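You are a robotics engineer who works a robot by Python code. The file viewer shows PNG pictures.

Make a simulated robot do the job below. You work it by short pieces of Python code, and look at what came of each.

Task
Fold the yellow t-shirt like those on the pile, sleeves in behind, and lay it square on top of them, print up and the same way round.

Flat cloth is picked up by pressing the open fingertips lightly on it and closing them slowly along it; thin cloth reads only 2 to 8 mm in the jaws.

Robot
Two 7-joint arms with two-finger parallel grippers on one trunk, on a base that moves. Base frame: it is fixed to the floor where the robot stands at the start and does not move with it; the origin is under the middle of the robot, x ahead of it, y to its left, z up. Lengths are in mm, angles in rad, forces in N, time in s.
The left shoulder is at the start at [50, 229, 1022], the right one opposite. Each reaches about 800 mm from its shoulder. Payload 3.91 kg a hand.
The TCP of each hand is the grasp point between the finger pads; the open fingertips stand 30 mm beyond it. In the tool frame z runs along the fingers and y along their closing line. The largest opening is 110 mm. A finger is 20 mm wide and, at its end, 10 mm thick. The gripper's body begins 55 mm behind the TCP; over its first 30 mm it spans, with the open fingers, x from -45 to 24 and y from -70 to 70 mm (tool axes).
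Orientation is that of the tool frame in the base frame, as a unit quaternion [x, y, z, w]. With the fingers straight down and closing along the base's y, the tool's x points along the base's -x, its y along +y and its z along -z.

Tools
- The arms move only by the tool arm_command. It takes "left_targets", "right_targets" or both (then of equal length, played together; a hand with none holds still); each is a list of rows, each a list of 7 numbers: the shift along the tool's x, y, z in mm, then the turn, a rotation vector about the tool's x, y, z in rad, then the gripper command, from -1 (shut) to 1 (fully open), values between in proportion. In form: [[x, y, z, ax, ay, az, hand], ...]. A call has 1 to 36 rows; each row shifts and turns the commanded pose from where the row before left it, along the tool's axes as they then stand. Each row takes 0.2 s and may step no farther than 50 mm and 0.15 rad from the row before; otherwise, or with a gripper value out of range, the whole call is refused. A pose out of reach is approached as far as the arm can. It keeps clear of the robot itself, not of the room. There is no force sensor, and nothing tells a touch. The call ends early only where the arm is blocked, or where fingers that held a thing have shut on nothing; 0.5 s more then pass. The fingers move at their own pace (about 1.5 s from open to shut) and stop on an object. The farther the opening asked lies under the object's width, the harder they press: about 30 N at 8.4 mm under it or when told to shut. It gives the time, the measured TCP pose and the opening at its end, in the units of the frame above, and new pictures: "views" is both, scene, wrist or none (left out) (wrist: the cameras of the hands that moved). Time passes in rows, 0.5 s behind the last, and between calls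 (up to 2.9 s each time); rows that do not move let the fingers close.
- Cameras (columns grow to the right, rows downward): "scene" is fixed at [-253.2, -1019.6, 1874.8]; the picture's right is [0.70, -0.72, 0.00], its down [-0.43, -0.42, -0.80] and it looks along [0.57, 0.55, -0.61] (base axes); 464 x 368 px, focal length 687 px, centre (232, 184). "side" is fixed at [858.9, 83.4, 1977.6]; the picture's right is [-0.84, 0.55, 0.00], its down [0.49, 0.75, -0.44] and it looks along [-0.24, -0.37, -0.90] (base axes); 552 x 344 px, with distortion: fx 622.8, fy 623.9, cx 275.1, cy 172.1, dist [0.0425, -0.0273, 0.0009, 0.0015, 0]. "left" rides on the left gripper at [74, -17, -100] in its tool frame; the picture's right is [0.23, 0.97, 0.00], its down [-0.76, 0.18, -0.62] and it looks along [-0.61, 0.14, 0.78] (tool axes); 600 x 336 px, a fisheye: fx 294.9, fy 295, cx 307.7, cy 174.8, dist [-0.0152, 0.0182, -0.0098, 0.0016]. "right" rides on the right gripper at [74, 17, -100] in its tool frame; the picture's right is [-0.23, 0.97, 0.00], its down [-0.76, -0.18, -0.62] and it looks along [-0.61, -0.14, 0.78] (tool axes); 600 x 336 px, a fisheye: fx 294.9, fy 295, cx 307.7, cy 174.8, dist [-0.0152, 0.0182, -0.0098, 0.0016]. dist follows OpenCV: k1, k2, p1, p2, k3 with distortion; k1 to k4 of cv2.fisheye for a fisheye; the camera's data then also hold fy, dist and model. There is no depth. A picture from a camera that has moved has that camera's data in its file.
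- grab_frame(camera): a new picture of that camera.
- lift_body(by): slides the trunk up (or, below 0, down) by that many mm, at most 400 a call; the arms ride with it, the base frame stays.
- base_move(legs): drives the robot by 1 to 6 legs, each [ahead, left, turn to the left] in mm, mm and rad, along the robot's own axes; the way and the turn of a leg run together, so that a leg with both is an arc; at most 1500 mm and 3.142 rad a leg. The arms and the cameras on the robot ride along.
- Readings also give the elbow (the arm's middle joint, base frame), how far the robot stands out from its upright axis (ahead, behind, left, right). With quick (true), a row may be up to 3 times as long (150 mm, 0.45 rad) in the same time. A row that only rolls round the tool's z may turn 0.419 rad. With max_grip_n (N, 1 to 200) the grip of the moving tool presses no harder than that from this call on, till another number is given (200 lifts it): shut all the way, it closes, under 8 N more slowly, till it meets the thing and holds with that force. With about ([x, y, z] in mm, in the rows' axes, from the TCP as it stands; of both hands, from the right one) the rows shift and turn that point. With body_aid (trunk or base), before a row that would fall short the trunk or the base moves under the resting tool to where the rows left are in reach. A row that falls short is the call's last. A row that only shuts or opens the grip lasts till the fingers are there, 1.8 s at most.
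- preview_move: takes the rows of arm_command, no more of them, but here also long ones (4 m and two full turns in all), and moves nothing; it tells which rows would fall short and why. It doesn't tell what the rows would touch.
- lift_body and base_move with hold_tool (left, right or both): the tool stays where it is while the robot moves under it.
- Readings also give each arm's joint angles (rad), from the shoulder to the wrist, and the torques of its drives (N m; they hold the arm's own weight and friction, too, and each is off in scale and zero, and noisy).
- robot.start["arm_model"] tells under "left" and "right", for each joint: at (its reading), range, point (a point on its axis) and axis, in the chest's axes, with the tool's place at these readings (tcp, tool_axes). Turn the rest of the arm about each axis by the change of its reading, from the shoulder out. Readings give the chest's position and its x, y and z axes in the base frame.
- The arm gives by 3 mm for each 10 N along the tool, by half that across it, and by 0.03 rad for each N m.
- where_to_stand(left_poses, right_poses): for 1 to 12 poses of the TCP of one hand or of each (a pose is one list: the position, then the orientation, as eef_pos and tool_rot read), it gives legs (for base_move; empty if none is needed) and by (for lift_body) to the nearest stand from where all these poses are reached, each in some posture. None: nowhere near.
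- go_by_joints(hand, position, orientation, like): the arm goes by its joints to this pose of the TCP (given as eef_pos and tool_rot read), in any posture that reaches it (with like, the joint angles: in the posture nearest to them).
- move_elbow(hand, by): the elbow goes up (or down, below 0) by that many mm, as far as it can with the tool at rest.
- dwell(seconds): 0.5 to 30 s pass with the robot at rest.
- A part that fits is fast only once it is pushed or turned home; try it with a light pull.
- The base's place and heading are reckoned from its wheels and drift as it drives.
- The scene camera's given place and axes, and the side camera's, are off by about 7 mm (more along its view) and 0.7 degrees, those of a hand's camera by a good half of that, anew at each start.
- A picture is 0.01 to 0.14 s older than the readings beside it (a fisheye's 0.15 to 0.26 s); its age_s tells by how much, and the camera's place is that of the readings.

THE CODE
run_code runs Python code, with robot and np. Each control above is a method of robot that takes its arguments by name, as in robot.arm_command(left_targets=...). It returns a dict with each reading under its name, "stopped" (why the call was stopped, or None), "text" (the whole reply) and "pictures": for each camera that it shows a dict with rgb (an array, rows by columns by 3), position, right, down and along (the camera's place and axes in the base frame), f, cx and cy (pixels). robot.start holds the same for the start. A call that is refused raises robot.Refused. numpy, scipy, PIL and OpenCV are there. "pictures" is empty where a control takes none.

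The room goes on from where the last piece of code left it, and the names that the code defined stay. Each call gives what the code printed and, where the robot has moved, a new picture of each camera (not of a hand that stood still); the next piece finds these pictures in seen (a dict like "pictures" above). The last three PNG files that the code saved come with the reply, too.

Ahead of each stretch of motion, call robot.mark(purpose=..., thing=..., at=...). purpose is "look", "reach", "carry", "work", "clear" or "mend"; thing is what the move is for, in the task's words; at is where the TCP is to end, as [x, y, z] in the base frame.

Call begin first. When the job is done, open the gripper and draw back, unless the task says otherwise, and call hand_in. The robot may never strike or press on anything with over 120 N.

Request:
begin()

```text
The code runs in /workdir/runs/start0.
time: 0.0
left_eef_pos: [479.5, 29.1, 1051.8]
left_tool_rot: [0.004, 1.0, -0.002, 0.002]
left_finger_gap: 110.1
left_joint angles: [2.171, 0.199, -1.778, 1.229, -0.993, 1.695, -2.143]
left_joint torques: [13.21, 0.14, 4.8, -4.1, 0.2, -0.21, 0.05]
left_elbow: [306.1, 270.9, 1193.0]
right_eef_pos: [339.6, -343.2, 1029.7]
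right_tool_rot: [0.004, 1.0, -0.001, 0.001]
right_finger_gap: 110.1
right_joint angles: [-0.093, 2.084, 0.476, 1.979, -0.958, 1.665, -2.546]
right_joint torques: [5.45, 8.73, 5.34, -3.94, 0.04, 0.09, 0.01]
right_elbow: [83.1, -494.1, 1180.0]
trunk travel left (down, up): [-242.0, 261.0]
robot x, y, heading: [4.0, 1.9, -0.002]
stands out: [530.0, 300.0, 340.0, 570.0]
chest position: [0.1, -0.0, 1021.9]
chest axes: [[1.0, 0.0, 0.0], [0.0, 1.0, 0.0], [0.0, 0.0, 1.0]]
at 0 s; pictures: scene, right, left, side
```

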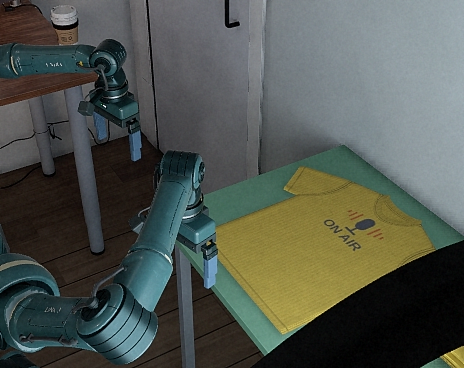

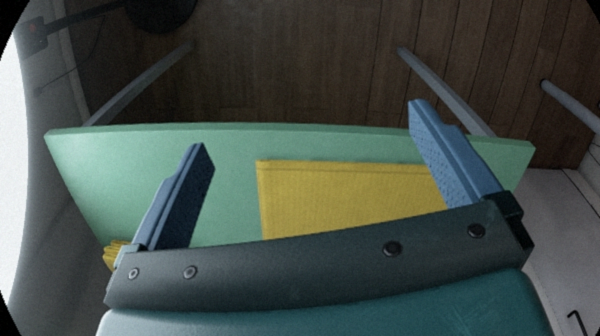

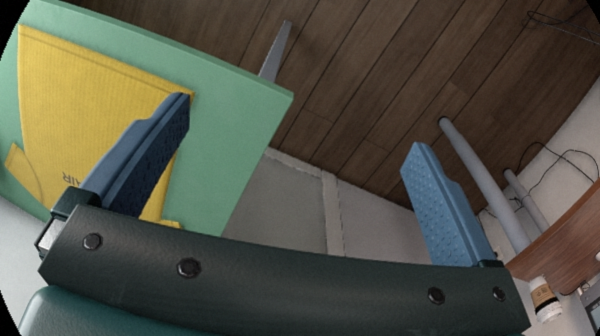

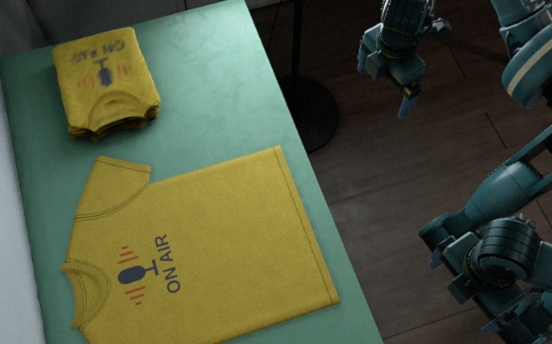

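```python
from PIL import Image
import cv2, json
s=robot.start
print(s.keys())
for k,p in s['pictures'].items():
    print(k,{a:b for a,b in p.items() if a!='rgb'},p['rgb'].shape)
print(json.dumps(s['arm_model'],default=str)[:4000])
def save(name,rgb,z=3):
    Image.fromarray(rgb).resize((rgb.shape[1]*z,rgb.shape[0]*z),Image.BICUBIC).save(name)
save('side.png',s['pictures']['side']['rgb'],3)
save('scene.png',s['pictures']['scene']['rgb'],3)
```

```text
dict_keys(['stopped', 'text', 'time', 'left_eef_pos', 'left_tool_rot', 'left_finger_gap', 'left_joint angles', 'left_joint torques', 'left_elbow', 'right_eef_pos', 'right_tool_rot', 'right_finger_gap', 'right_joint angles', 'right_joint torques', 'right_elbow', 'trunk travel left (down, up)', 'robot x, y, heading', 'stands out', 'chest position', 'chest axes', 'pictures', 'arm_model'])
scene {'position': array([ -253.2, -1019.6,  1874.8]), 'right': array([ 0.6962, -0.7178,  0.    ]), 'down': array([-0.4349, -0.4218, -0.7956]), 'along': array([ 0.5711,  0.5539, -0.6058]), 'f': 686.7, 'cx': 232.0, 'cy': 184.0, 'age_s': 0.101} (368, 464, 3)
right {'position': array([ 266.7, -325.5, 1129.9]), 'right': array([ 2.349e-01,  9.721e-01, -8.000e-04]), 'down': array([ 0.7586, -0.1829,  0.6254]), 'along': array([ 0.6077, -0.1475, -0.7804]), 'f': 294.9, 'cx': 307.7, 'cy': 174.8, 'fy': 295.0, 'dist': array([-0.0152,  0.0182, -0.0098,  0.0016]), 'model': 'fisheye', 'age_s': 0.217} (336, 600, 3)
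left {'position': array([ 404.9,   13.1, 1152.2]), 'right': array([-0.2205,  0.9753, -0.0039]), 'down': array([0.7606, 0.1744, 0.6254]), 'along': array([ 0.6107,  0.135 , -0.7803]), 'f': 294.9, 'cx': 307.7, 'cy': 174.8, 'fy': 295.0, 'dist': array([-0.0152,  0.0182, -0.0098,  0.0016]), 'model': 'fisheye', 'age_s': 0.182} (336, 600, 3)
side {'position': array([ 858.9,   83.4, 1977.6]), 'right': array([-0.8354,  0.5496,  0.    ]), 'down': array([ 0.493 ,  0.7494, -0.4421]), 'along': array([-0.243 , -0.3693, -0.897 ]), 'f': 622.8, 'cx': 275.1, 'cy': 172.1, 'fy': 623.9, 'dist': array([ 0.0425, -0.0273,  0.0009,  0.0015,  0.    ]), 'model': 'radial', 'age_s': 0.117} (344, 552, 3)
{"left": {"at": [2.17189, 0.19844, -1.77867, 1.22871, -0.99292, 1.69524, -2.14309], "range": [[-1.15192, 2.96706], [-0.40143, 2.56563], [-2.56563, 2.56563], [0.03491, 2.51327], [-2.86234, 2.86234], [-2.00713, 2.00713], [-3.00197, 3.00197]], "point": [[50.0, 164.6, 0.0], [50.0, 229.0, 0.0], [125.2, 247.3, 51.6], [306.2, 270.9, 170.7], [370.5, 200.7, 193.9], [478.8, 29.8, 220.1], [479.0, 29.6, 165.1]], "axis": [[0.0, -1.0, 0.0], [-0.5656, 0.0, 0.8247], [-0.8085, -0.1971, -0.5545], [0.5199, 0.2023, -0.83], [-0.531, 0.8376, -0.1285], [0.8445, 0.5356, 0.0013], [-0.0034, 0.003, 1.0]], "slides": [false, false, false, false, false, false, false], "tcp": [479.5, 29.2, 30.1], "tool_axes": [[-1.0, 0.0071, -0.0034], [0.0071, 1.0, -0.0029], [0.0034, -0.003, -1.0]]}, "right": {"at": [-0.0932, 2.08462, 0.47578, 1.97868, -0.95853, 1.66417, -2.54574], "range": [[-1.15192, 2.96706], [-0.40143, 2.56563], [-2.56563, 2.56563], [0.03491, 2.51327], [-2.86234, 2.86234], [-2.00713, 2.00713], [-3.00197, 3.00197]], "point": [[50.0, -164.6, 0.0], [50.0, -229.0, 0.0], [54.3, -310.0, 45.5], [82.6, -494.5, 158.0], [170.3, -455.7, 178.6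], [339.3, -343.0, 197.8], [339.4, -343.1, 142.8]], "axis": [[0.0, -1.0, 0.0], [-0.9957, 0.0, 0.0931], [0.0457, -0.8708, 0.4894], [-0.384, 0.437, 0.8134], [0.8284, 0.5521, 0.0944], [-0.5545, 0.8322, -0.0022], [0.0022, -0.0012, -1.0]], "slides": [false, false, false, false, false, false, false], "tcp": [339.7, -343.2, 7.8], "tool_axes": [[-1.0, 0.0081, -0.0022], [0.0082, 1.0, -0.0011], [0.0022, -0.0012, -1.0]]}}
at 0 s; pictures: side.png, scene.png
```

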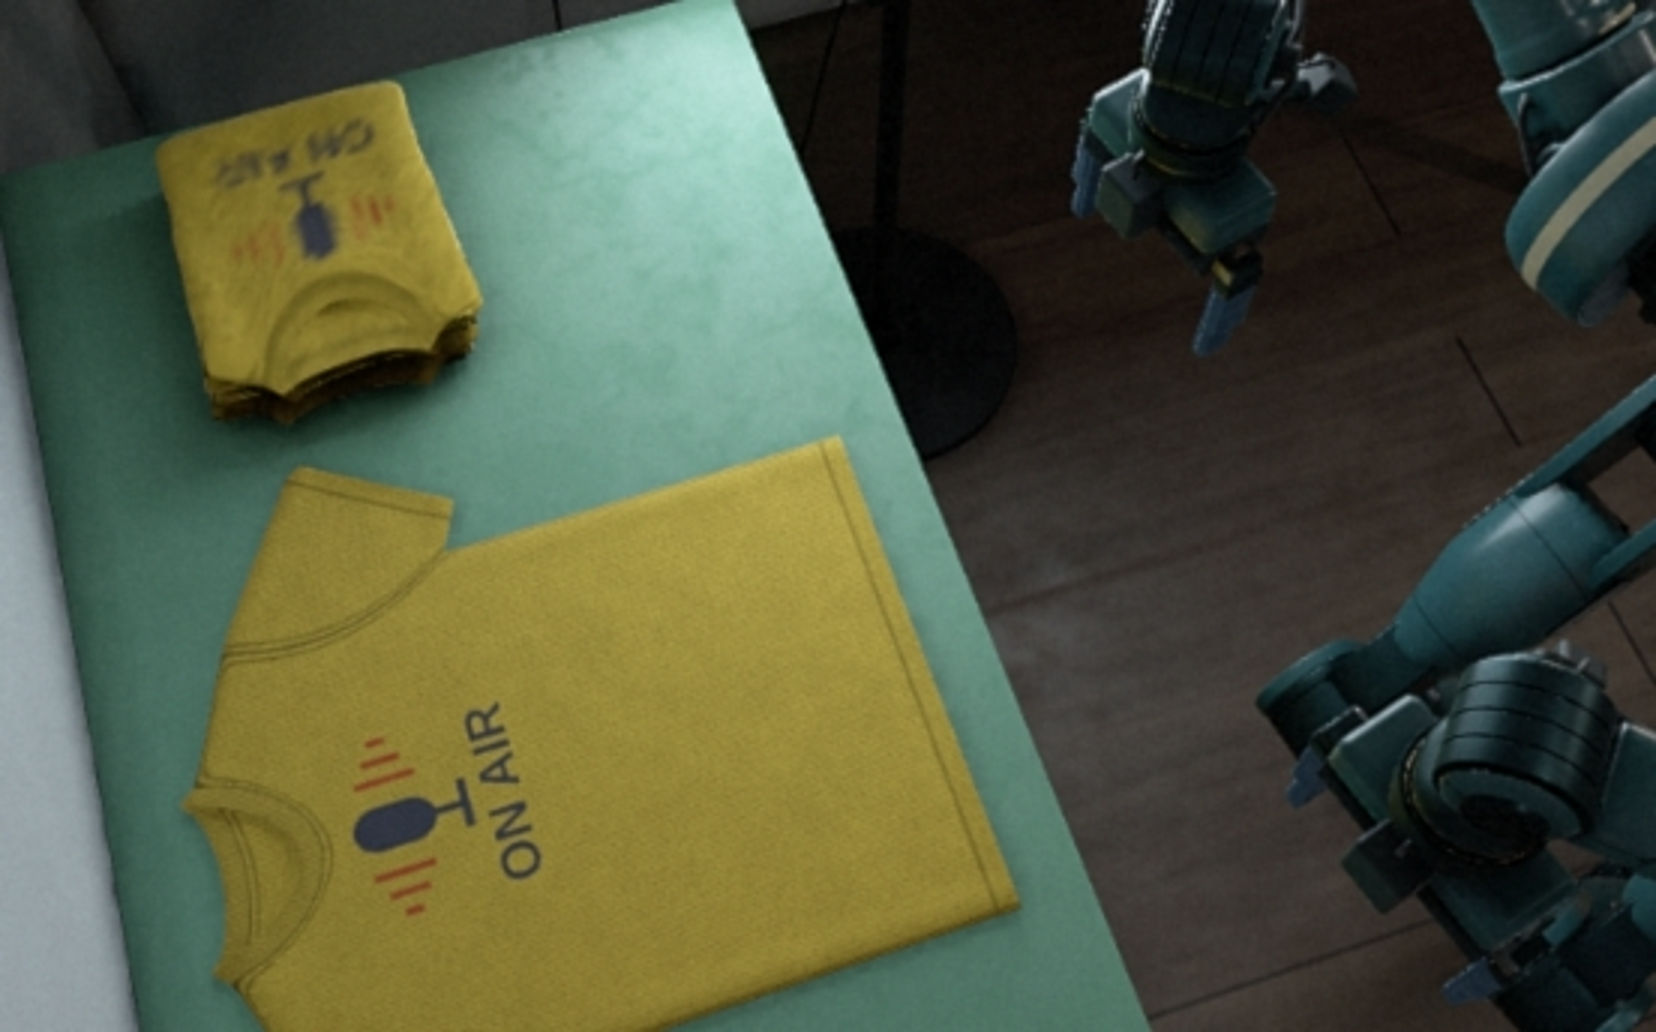

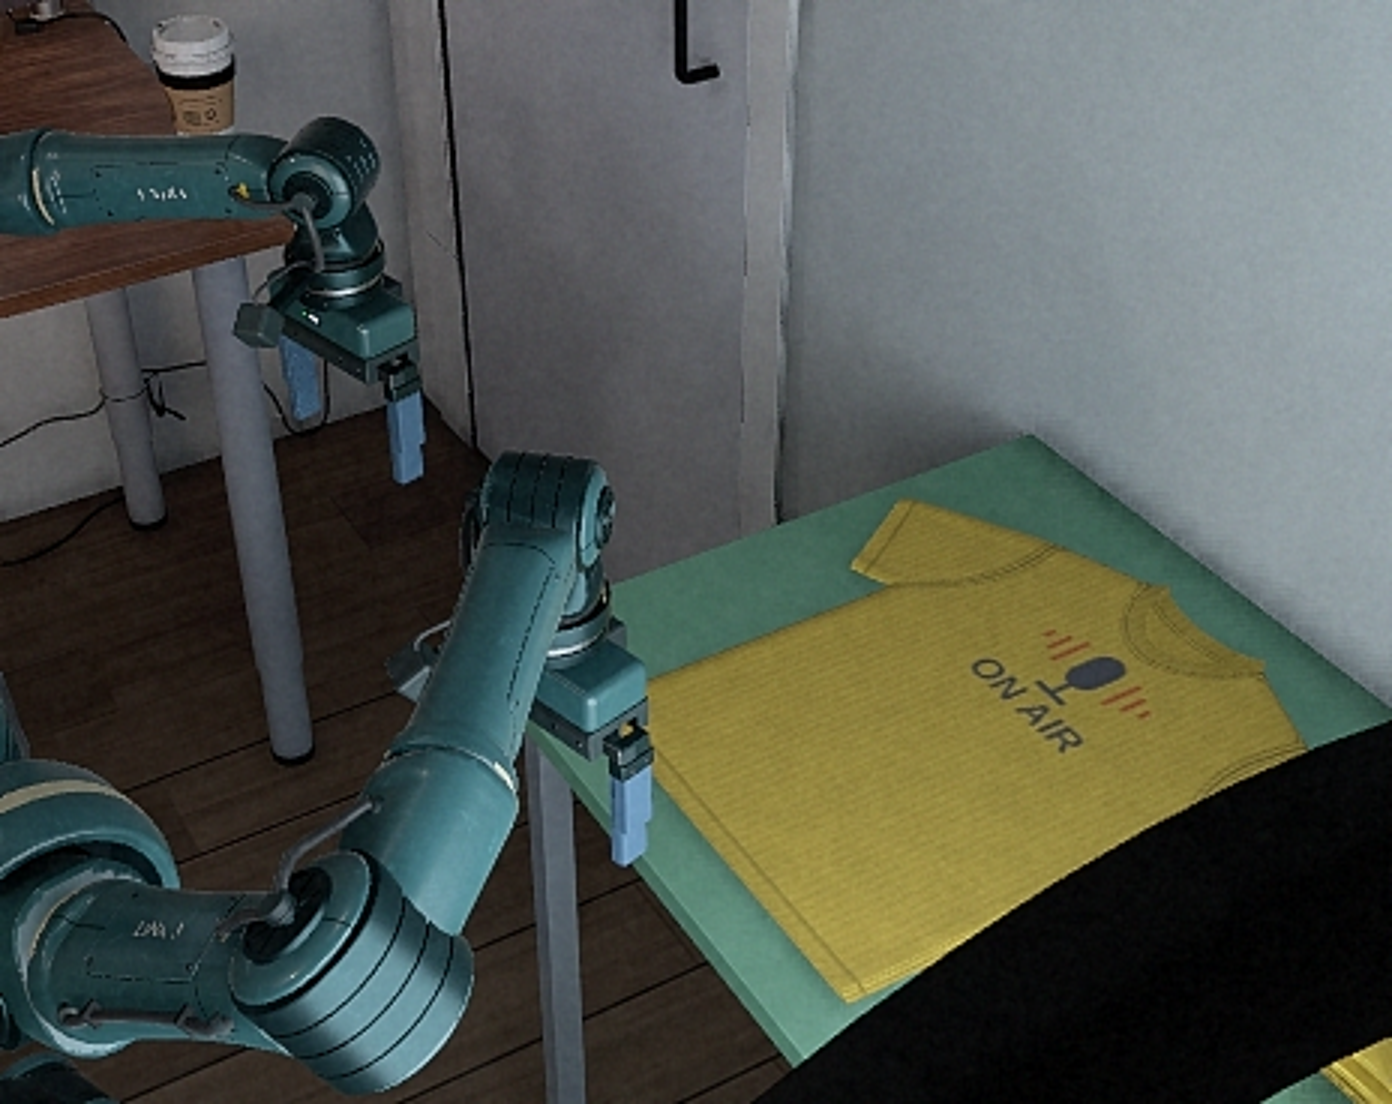

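```python
def ray(p,u,v):
    fx=p['f']; fy=p.get('fy',fx)
    K=np.array([[fx,0,p['cx']],[0,fy,p['cy']],[0,0,1]],float)
    pt=np.array([[[u,v]]],float)
    m=p.get('model')
    if m=='fisheye':
        x,y=(u-p['cx'])/fx,(v-p['cy'])/fy
        td=np.hypot(x,y); k=p['dist']; t=td
        for i in range(20):
            f=t*(1+k[0]*t**2+k[1]*t**4+k[2]*t**6+k[3]*t**8)-td
            df=1+3*k[0]*t**2+5*k[1]*t**4+7*k[2]*t**6+9*k[3]*t**8
            t-=f/df
        s_=np.sin(t)/max(td,1e-9)
        d=np.array([x*s_,y*s_,np.cos(t)])
    elif m=='radial':
        x,y=cv2.undistortPoints(pt,K,np.array(p['dist'],float))[0,0]; d=np.array([x,y,1])
    else:
        d=np.array([(u-p['cx'])/fx,(v-p['cy'])/fy,1])
    R=np.array([p['right'],p['down'],p['along']]).T
    d=R@d
    return np.array(p['position'],float),d/np.linalg.norm(d)
def proj(p,P):
    P=np.atleast_2d(np.array(P,float))
    R=np.array([p['right'],p['down'],p['along']])
    c=(P-p['position'])@R.T
    fx=p['f']; fy=p.get('fy',fx); m=p.get('model')
    if m=='fisheye':
        r=np.hypot(c[:,0],c[:,1]); t=np.arctan2(r,c[:,2]); k=p['dist']
        td=t*(1+k[0]*t**2+k[1]*t**4+k[2]*t**6+k[3]*t**8)
        x=c[:,0]/np.maximum(r,1e-9)*td; y=c[:,1]/np.maximum(r,1e-9)*td
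    else:
        x=c[:,0]/c[:,2]; y=c[:,1]/c[:,2]
        if m=='radial':
            k1,k2,p1,p2,k3=p['dist']; r2=x*x+y*y
            f=1+k1*r2+k2*r2**2+k3*r2**3
            x,y=x*f+2*p1*x*y+p2*(r2+2*x*x), y*f+p1*(r2+2*y*y)+2*p2*x*y
    return np.stack([x*fx+p['cx'],y*fy+p['cy']],1)
def onz(p,u,v,z):
    o,d=ray(p,u,v); return o+d*(z-o[2])/d[2]
def tri(*obs):
    A=np.zeros((3,3));b=np.zeros(3);rs=[]
    for p,u,v in obs:
        o,d=ray(p,u,v); M=np.eye(3)-np.outer(d,d); A+=M;b+=M@o; rs.append((o,M))
    X=np.linalg.solve(A,b)
    return X.round(1),[round(float(np.linalg.norm(M@(X-o))),1) for o,M in rs]
P0=s['pictures']; sc,sd,cl,cr=P0['scene'],P0['side'],P0['left'],P0['right']
def q(u,v,z=3): return (u+0.5)/z-0.5,(v+0.5)/z-0.5
print('hemR',tri((sc,*q(848,1002)),(sd,*q(839,436)),(cr,256.5,160)))
print('hemR',tri((sc,*q(848,1002)),(sd,*q(839,436))))
print('hemL',tri((sd,*q(1019,906)),(cl,194,92)))
print('mic',tri((sc,*q(1097,673)),(sd,*q(395,824))))
print('neckL',tri((sc,*q(1168,587)),(sd,*q(214,975))))
print('neckR',tri((sc,*q(1264,661)),(sd,*q(184,803))))
print('O',tri((sc,*q(988,671)),(sd,*q(520,862))))
print('table corner near left',tri((cl,294,94),(cr,534,142)))
save('l.png',cl['rgb'],3);save('r.png',cr['rgb'],3)
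```

```text
hemR (array([ 488. , -453.2,  788. ]), [7.2, 5.7, 2.3])
hemR (array([ 488.2, -452. ,  786.6]), [6.3, 6.3])
hemL (array([ 584.4, -109.1,  783.5]), [2.1, 2.1])
mic (array([ 891.3, -371.1,  784.7]), [6.5, 6.5])
neckL (array([1031.4, -347. ,  781.8]), [7.3, 7.3])
neckR (array([1000.1, -460. ,  784.4]), [6.8, 6.8])
O (array([ 834.9, -304.5,  781.5]), [7.0, 7.0])
table corner near left (array([575.3,  28.3, 758.5]), [2.7, 2.7])
at 0 s; pictures: l.png, r.png
```

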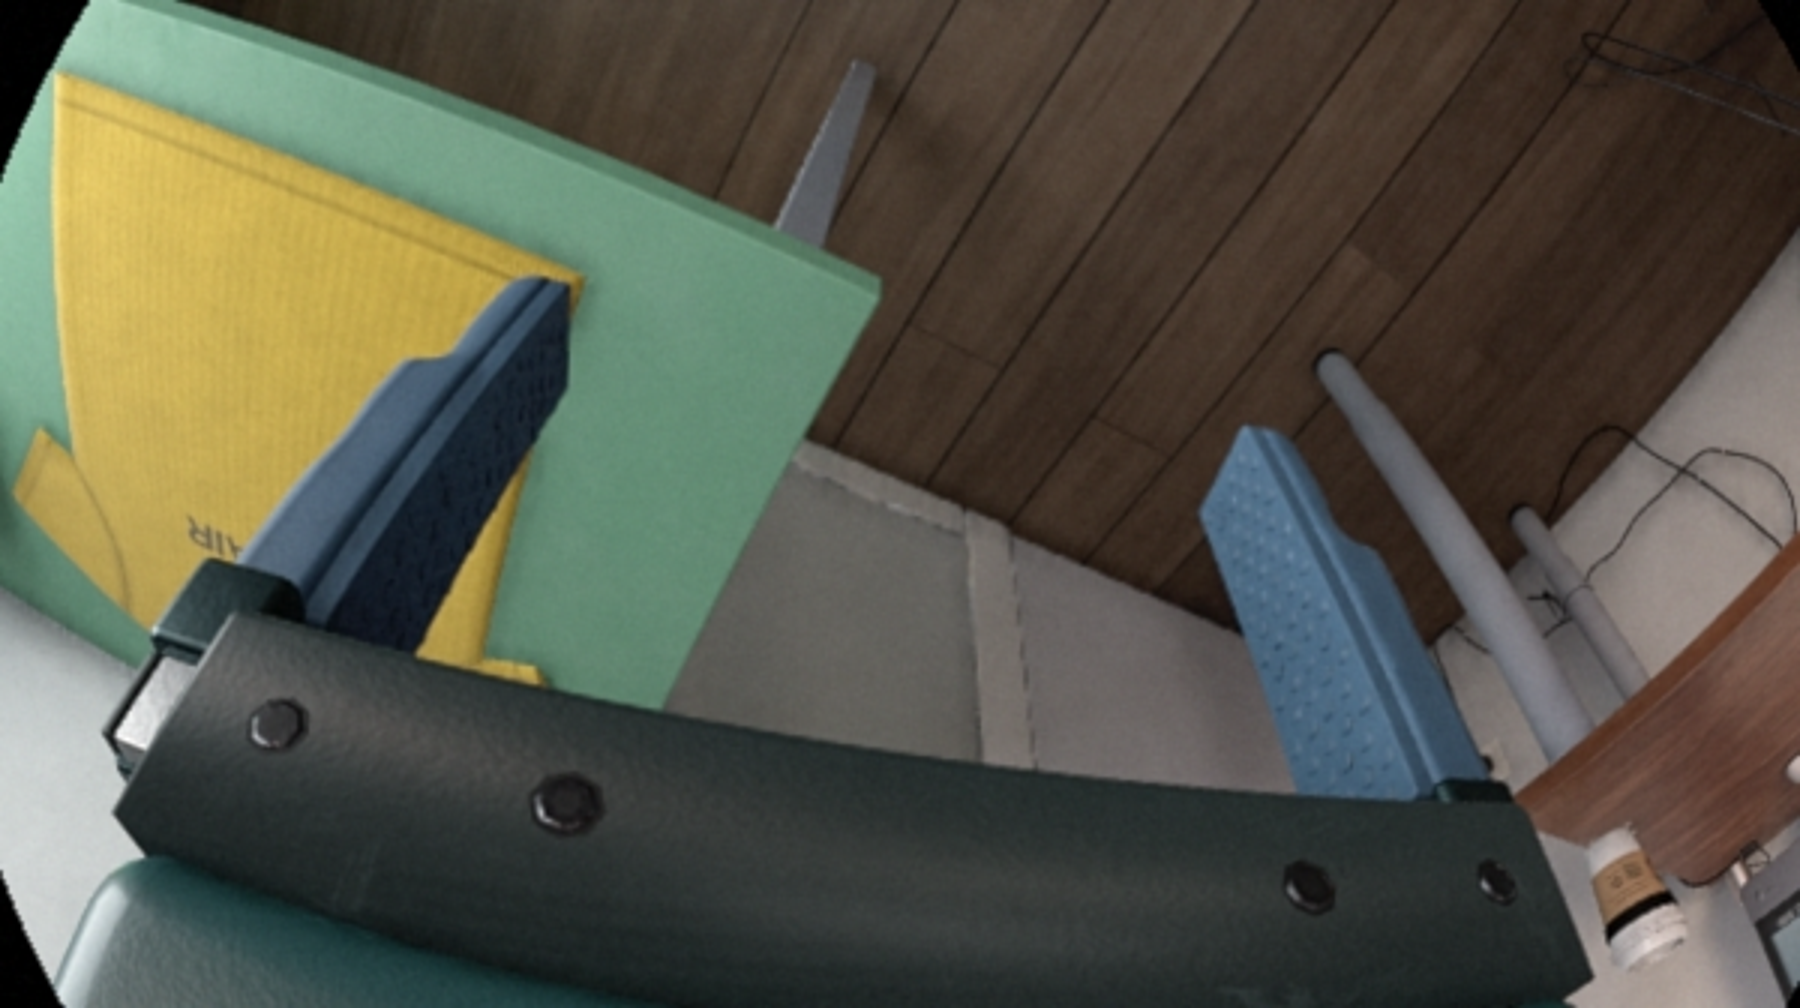

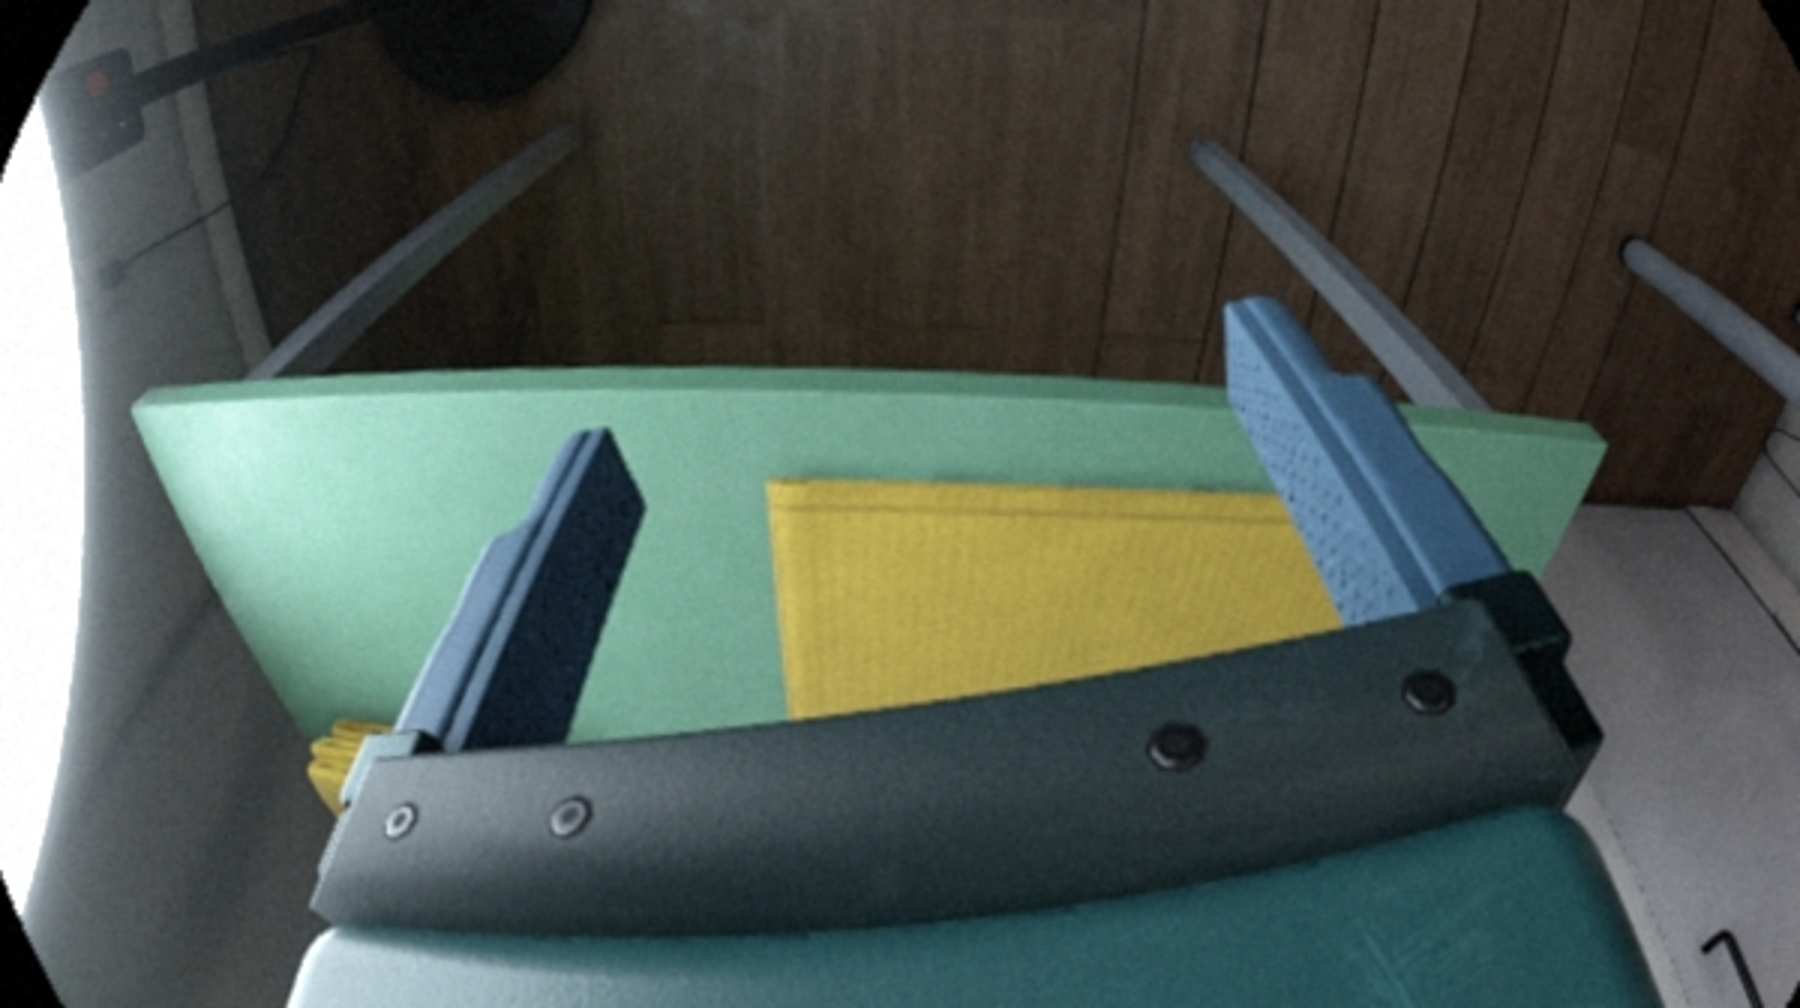

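```python
def avg(cam,n=6):
    fr=[robot.grab_frame(camera=cam) for i in range(n)]
    ps=[f['pictures'][cam] for f in fr]
    p=dict(ps[-1]); p['rgb']=np.mean([x['rgb'].astype(float) for x in ps],0).round().astype(np.uint8); return p
sdA=avg('side',10); scA=avg('scene',10)
def topdown(p,z,xr=(350,1200),yr=(-1150,150),res=1.0,grid=100,name=None):
    xs=np.arange(xr[1],xr[0],-res); ys=np.arange(yr[1],yr[0],-res)
    X,Y=np.meshgrid(xs,ys,indexing='ij')
    uv=proj(p,np.stack([X.ravel(),Y.ravel(),np.full(X.size,z)],1)).reshape(X.shape+(2,)).astype(np.float32)
    im=cv2.remap(p['rgb'],uv[...,0],uv[...,1],cv2.INTER_CUBIC)
    if grid:
        for x in range(int(np.ceil(xr[0]/grid))*grid,xr[1],grid):
            r=int((xr[1]-x)/res); cv2.line(im,(0,r),(im.shape[1],r),(255,255,255),1); cv2.putText(im,str(x),(2,r-2),0,0.45,(255,80,80),1)
        for y in range(int(np.ceil(yr[0]/grid))*grid,yr[1],grid):
            c=int((yr[1]-y)/res); cv2.line(im,(c,0),(c,im.shape[0]),(255,255,255),1); cv2.putText(im,str(y),(c+2,12),0,0.45,(255,80,80),1)
    if name: Image.fromarray(im).save(name)
    return im
topdown(sdA,783,name='td_side.png');topdown(scA,783,name='td_scene.png')
Image.fromarray(sdA['rgb'][10:160,30:190]).resize((1280,1200),Image.BICUBIC).save('pile.png')
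```

```text
at 0 s; pictures: td_side.png, td_scene.png, pile.png
```

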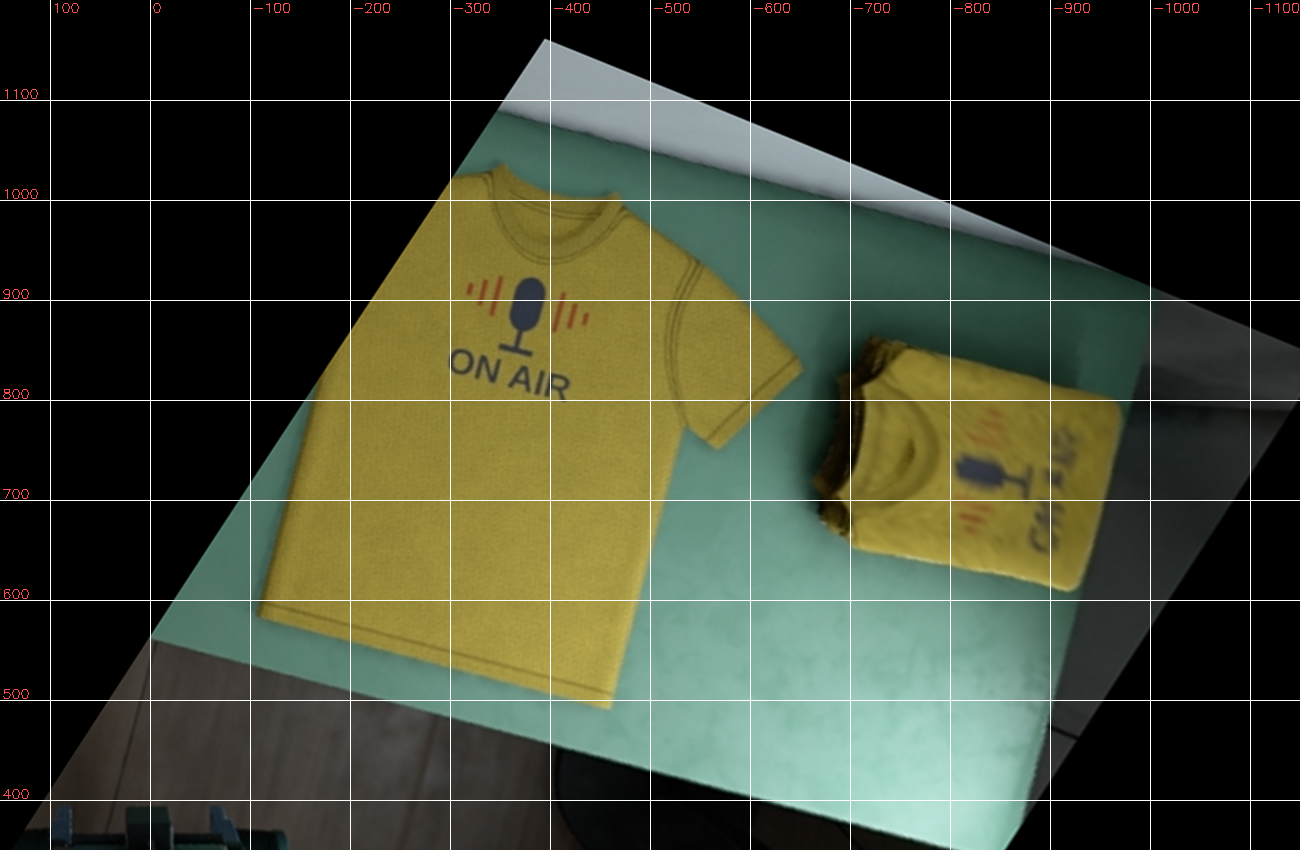

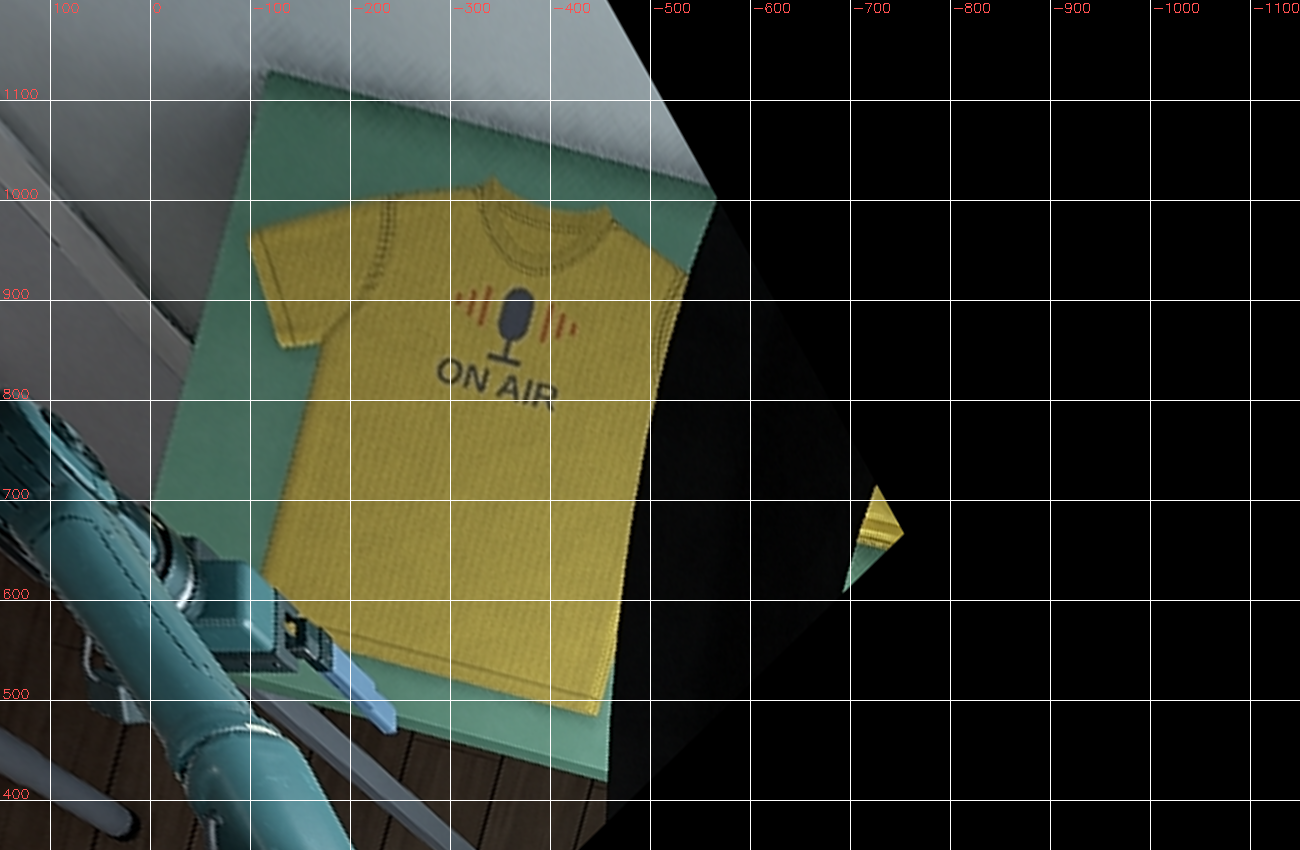

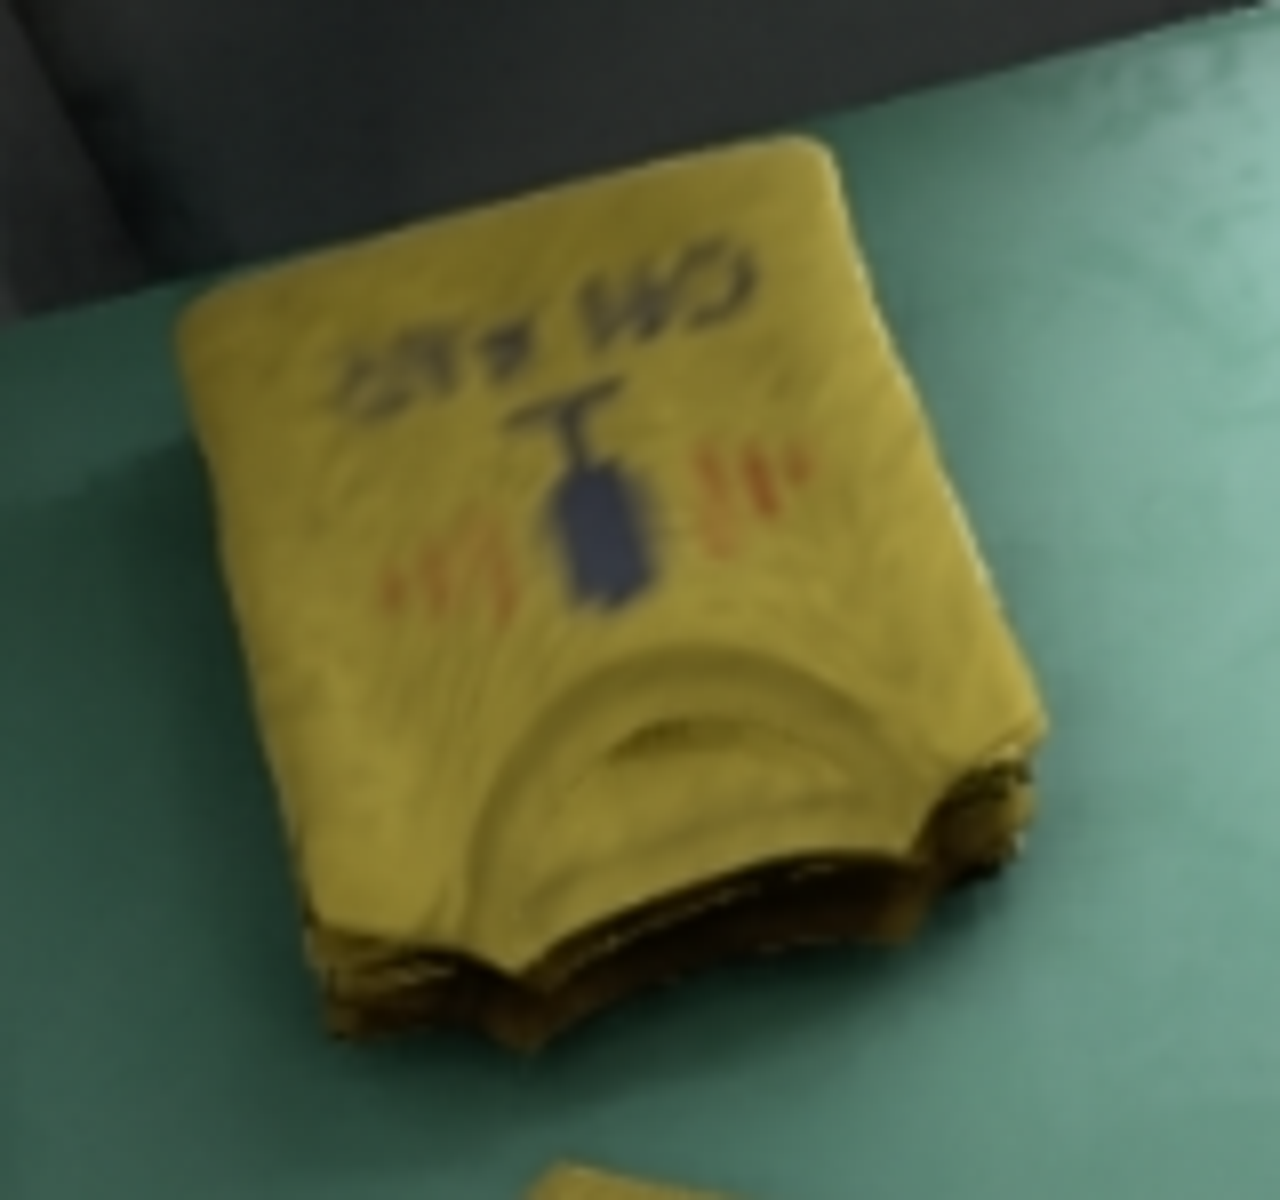

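```python
print('lamp foot side',[onz(sd,*q(u,v),20).round() for u,v in [(880,228),(1016,345),(930,457)]])
print('lamp foot right cam',[onz(cr,*q(u,v),20).round() for u,v in [(380,30),(480,100),(585,20)]])
print('legs',onz(cr,*q(572,130),0).round(),onz(cr,*q(1200,148),0).round(),onz(cl,*q(862,66),0).round())
print('other leg',onz(cr,*q(1630,252),0).round(),onz(cl,*q(1330,362),0).round(),onz(sc,*q(292,755),0).round())
for z in (770,780):
  print('corners',z,onz(cr,*q(133,408),z).round(),onz(cr,*q(1607,445),z).round(),onz(cl,*q(881,296),z).round(),onz(sc,*q(1030,434),z).round())
print(tri((cl,*q(881,296)),(cr,*q(1607,445))),tri((cl,*q(879,279)),(cr,*q(1590,424))))
print('wall foot',[onz(cl,*q(u,v),0).round() for u,v in [(810,440),(1005,522),(1230,625)]])
print('right wall foot',[onz(cr,*q(u,v),0).round() for u,v in [(190,20),(230,200),(265,350)]])
print('lamp box ray',ray(cr,*q(100,100)),ray(cr,*q(370,15)), ray(cr,*q(85,500)))
g=(np.clip(sdA['rgb']/255.,0,1)**0.5*255).astype(np.uint8); save('side.png',g,3)
g=(np.clip(scA['rgb']/255.,0,1)**0.5*255).astype(np.uint8); save('scene.png',g,3)
crA=avg('right',6);clA=avg('left',6)
g=(np.clip(crA['rgb']/255.,0,1)**0.6*255).astype(np.uint8); save('r.png',g,3)
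```

```text
lamp foot side [array([   48., -1025.,    20.]), array([   6., -791.,   20.]), array([ 182., -721.,   20.])]
lamp foot right cam [array([  134., -1044.,    20.]), array([ 291., -938.,   20.]), array([ 247., -757.,   20.])]
legs [ 383. -836.    0.] [613. -37.   0.] [598. -28.   0.]
other leg [856. 737.   0.] [844. 760.   0.] [820. 773.   0.]
corners 770 [ 334. -866.  770.] [583.  25. 770.] [574.  29. 770.] [1145. -107.  770.]
corners 780 [ 332. -851.  780.] [575.  15. 780.] [570.  29. 780.] [1133. -116.  780.]
(array([580.4,  27.6, 767.1]), [4.7, 4.7]) (array([578.9,  26.1, 747.7]), [3.5, 3.5])
wall foot [array([1.18e+03, 1.00e+00, 0.00e+00]), array([1269.,  342.,    0.]), array([1415.,  842.,    0.])]
right wall foot [array([  -61., -1386.,     0.]), array([  239., -1461.,     0.]), array([  502., -1556.,     0.])]
lamp box ray (array([ 266.7, -325.5, 1129.9]), array([-0.18359585, -0.75095379, -0.6343193 ])) (array([ 266.7, -325.5, 1129.9]), array([-0.11977188, -0.5430058 , -0.83114343])) (array([ 266.7, -325.5, 1129.9]), array([ 0.14144322, -0.87322824, -0.46633277]))
at 0 s; pictures: side.png, scene.png, r.png
```

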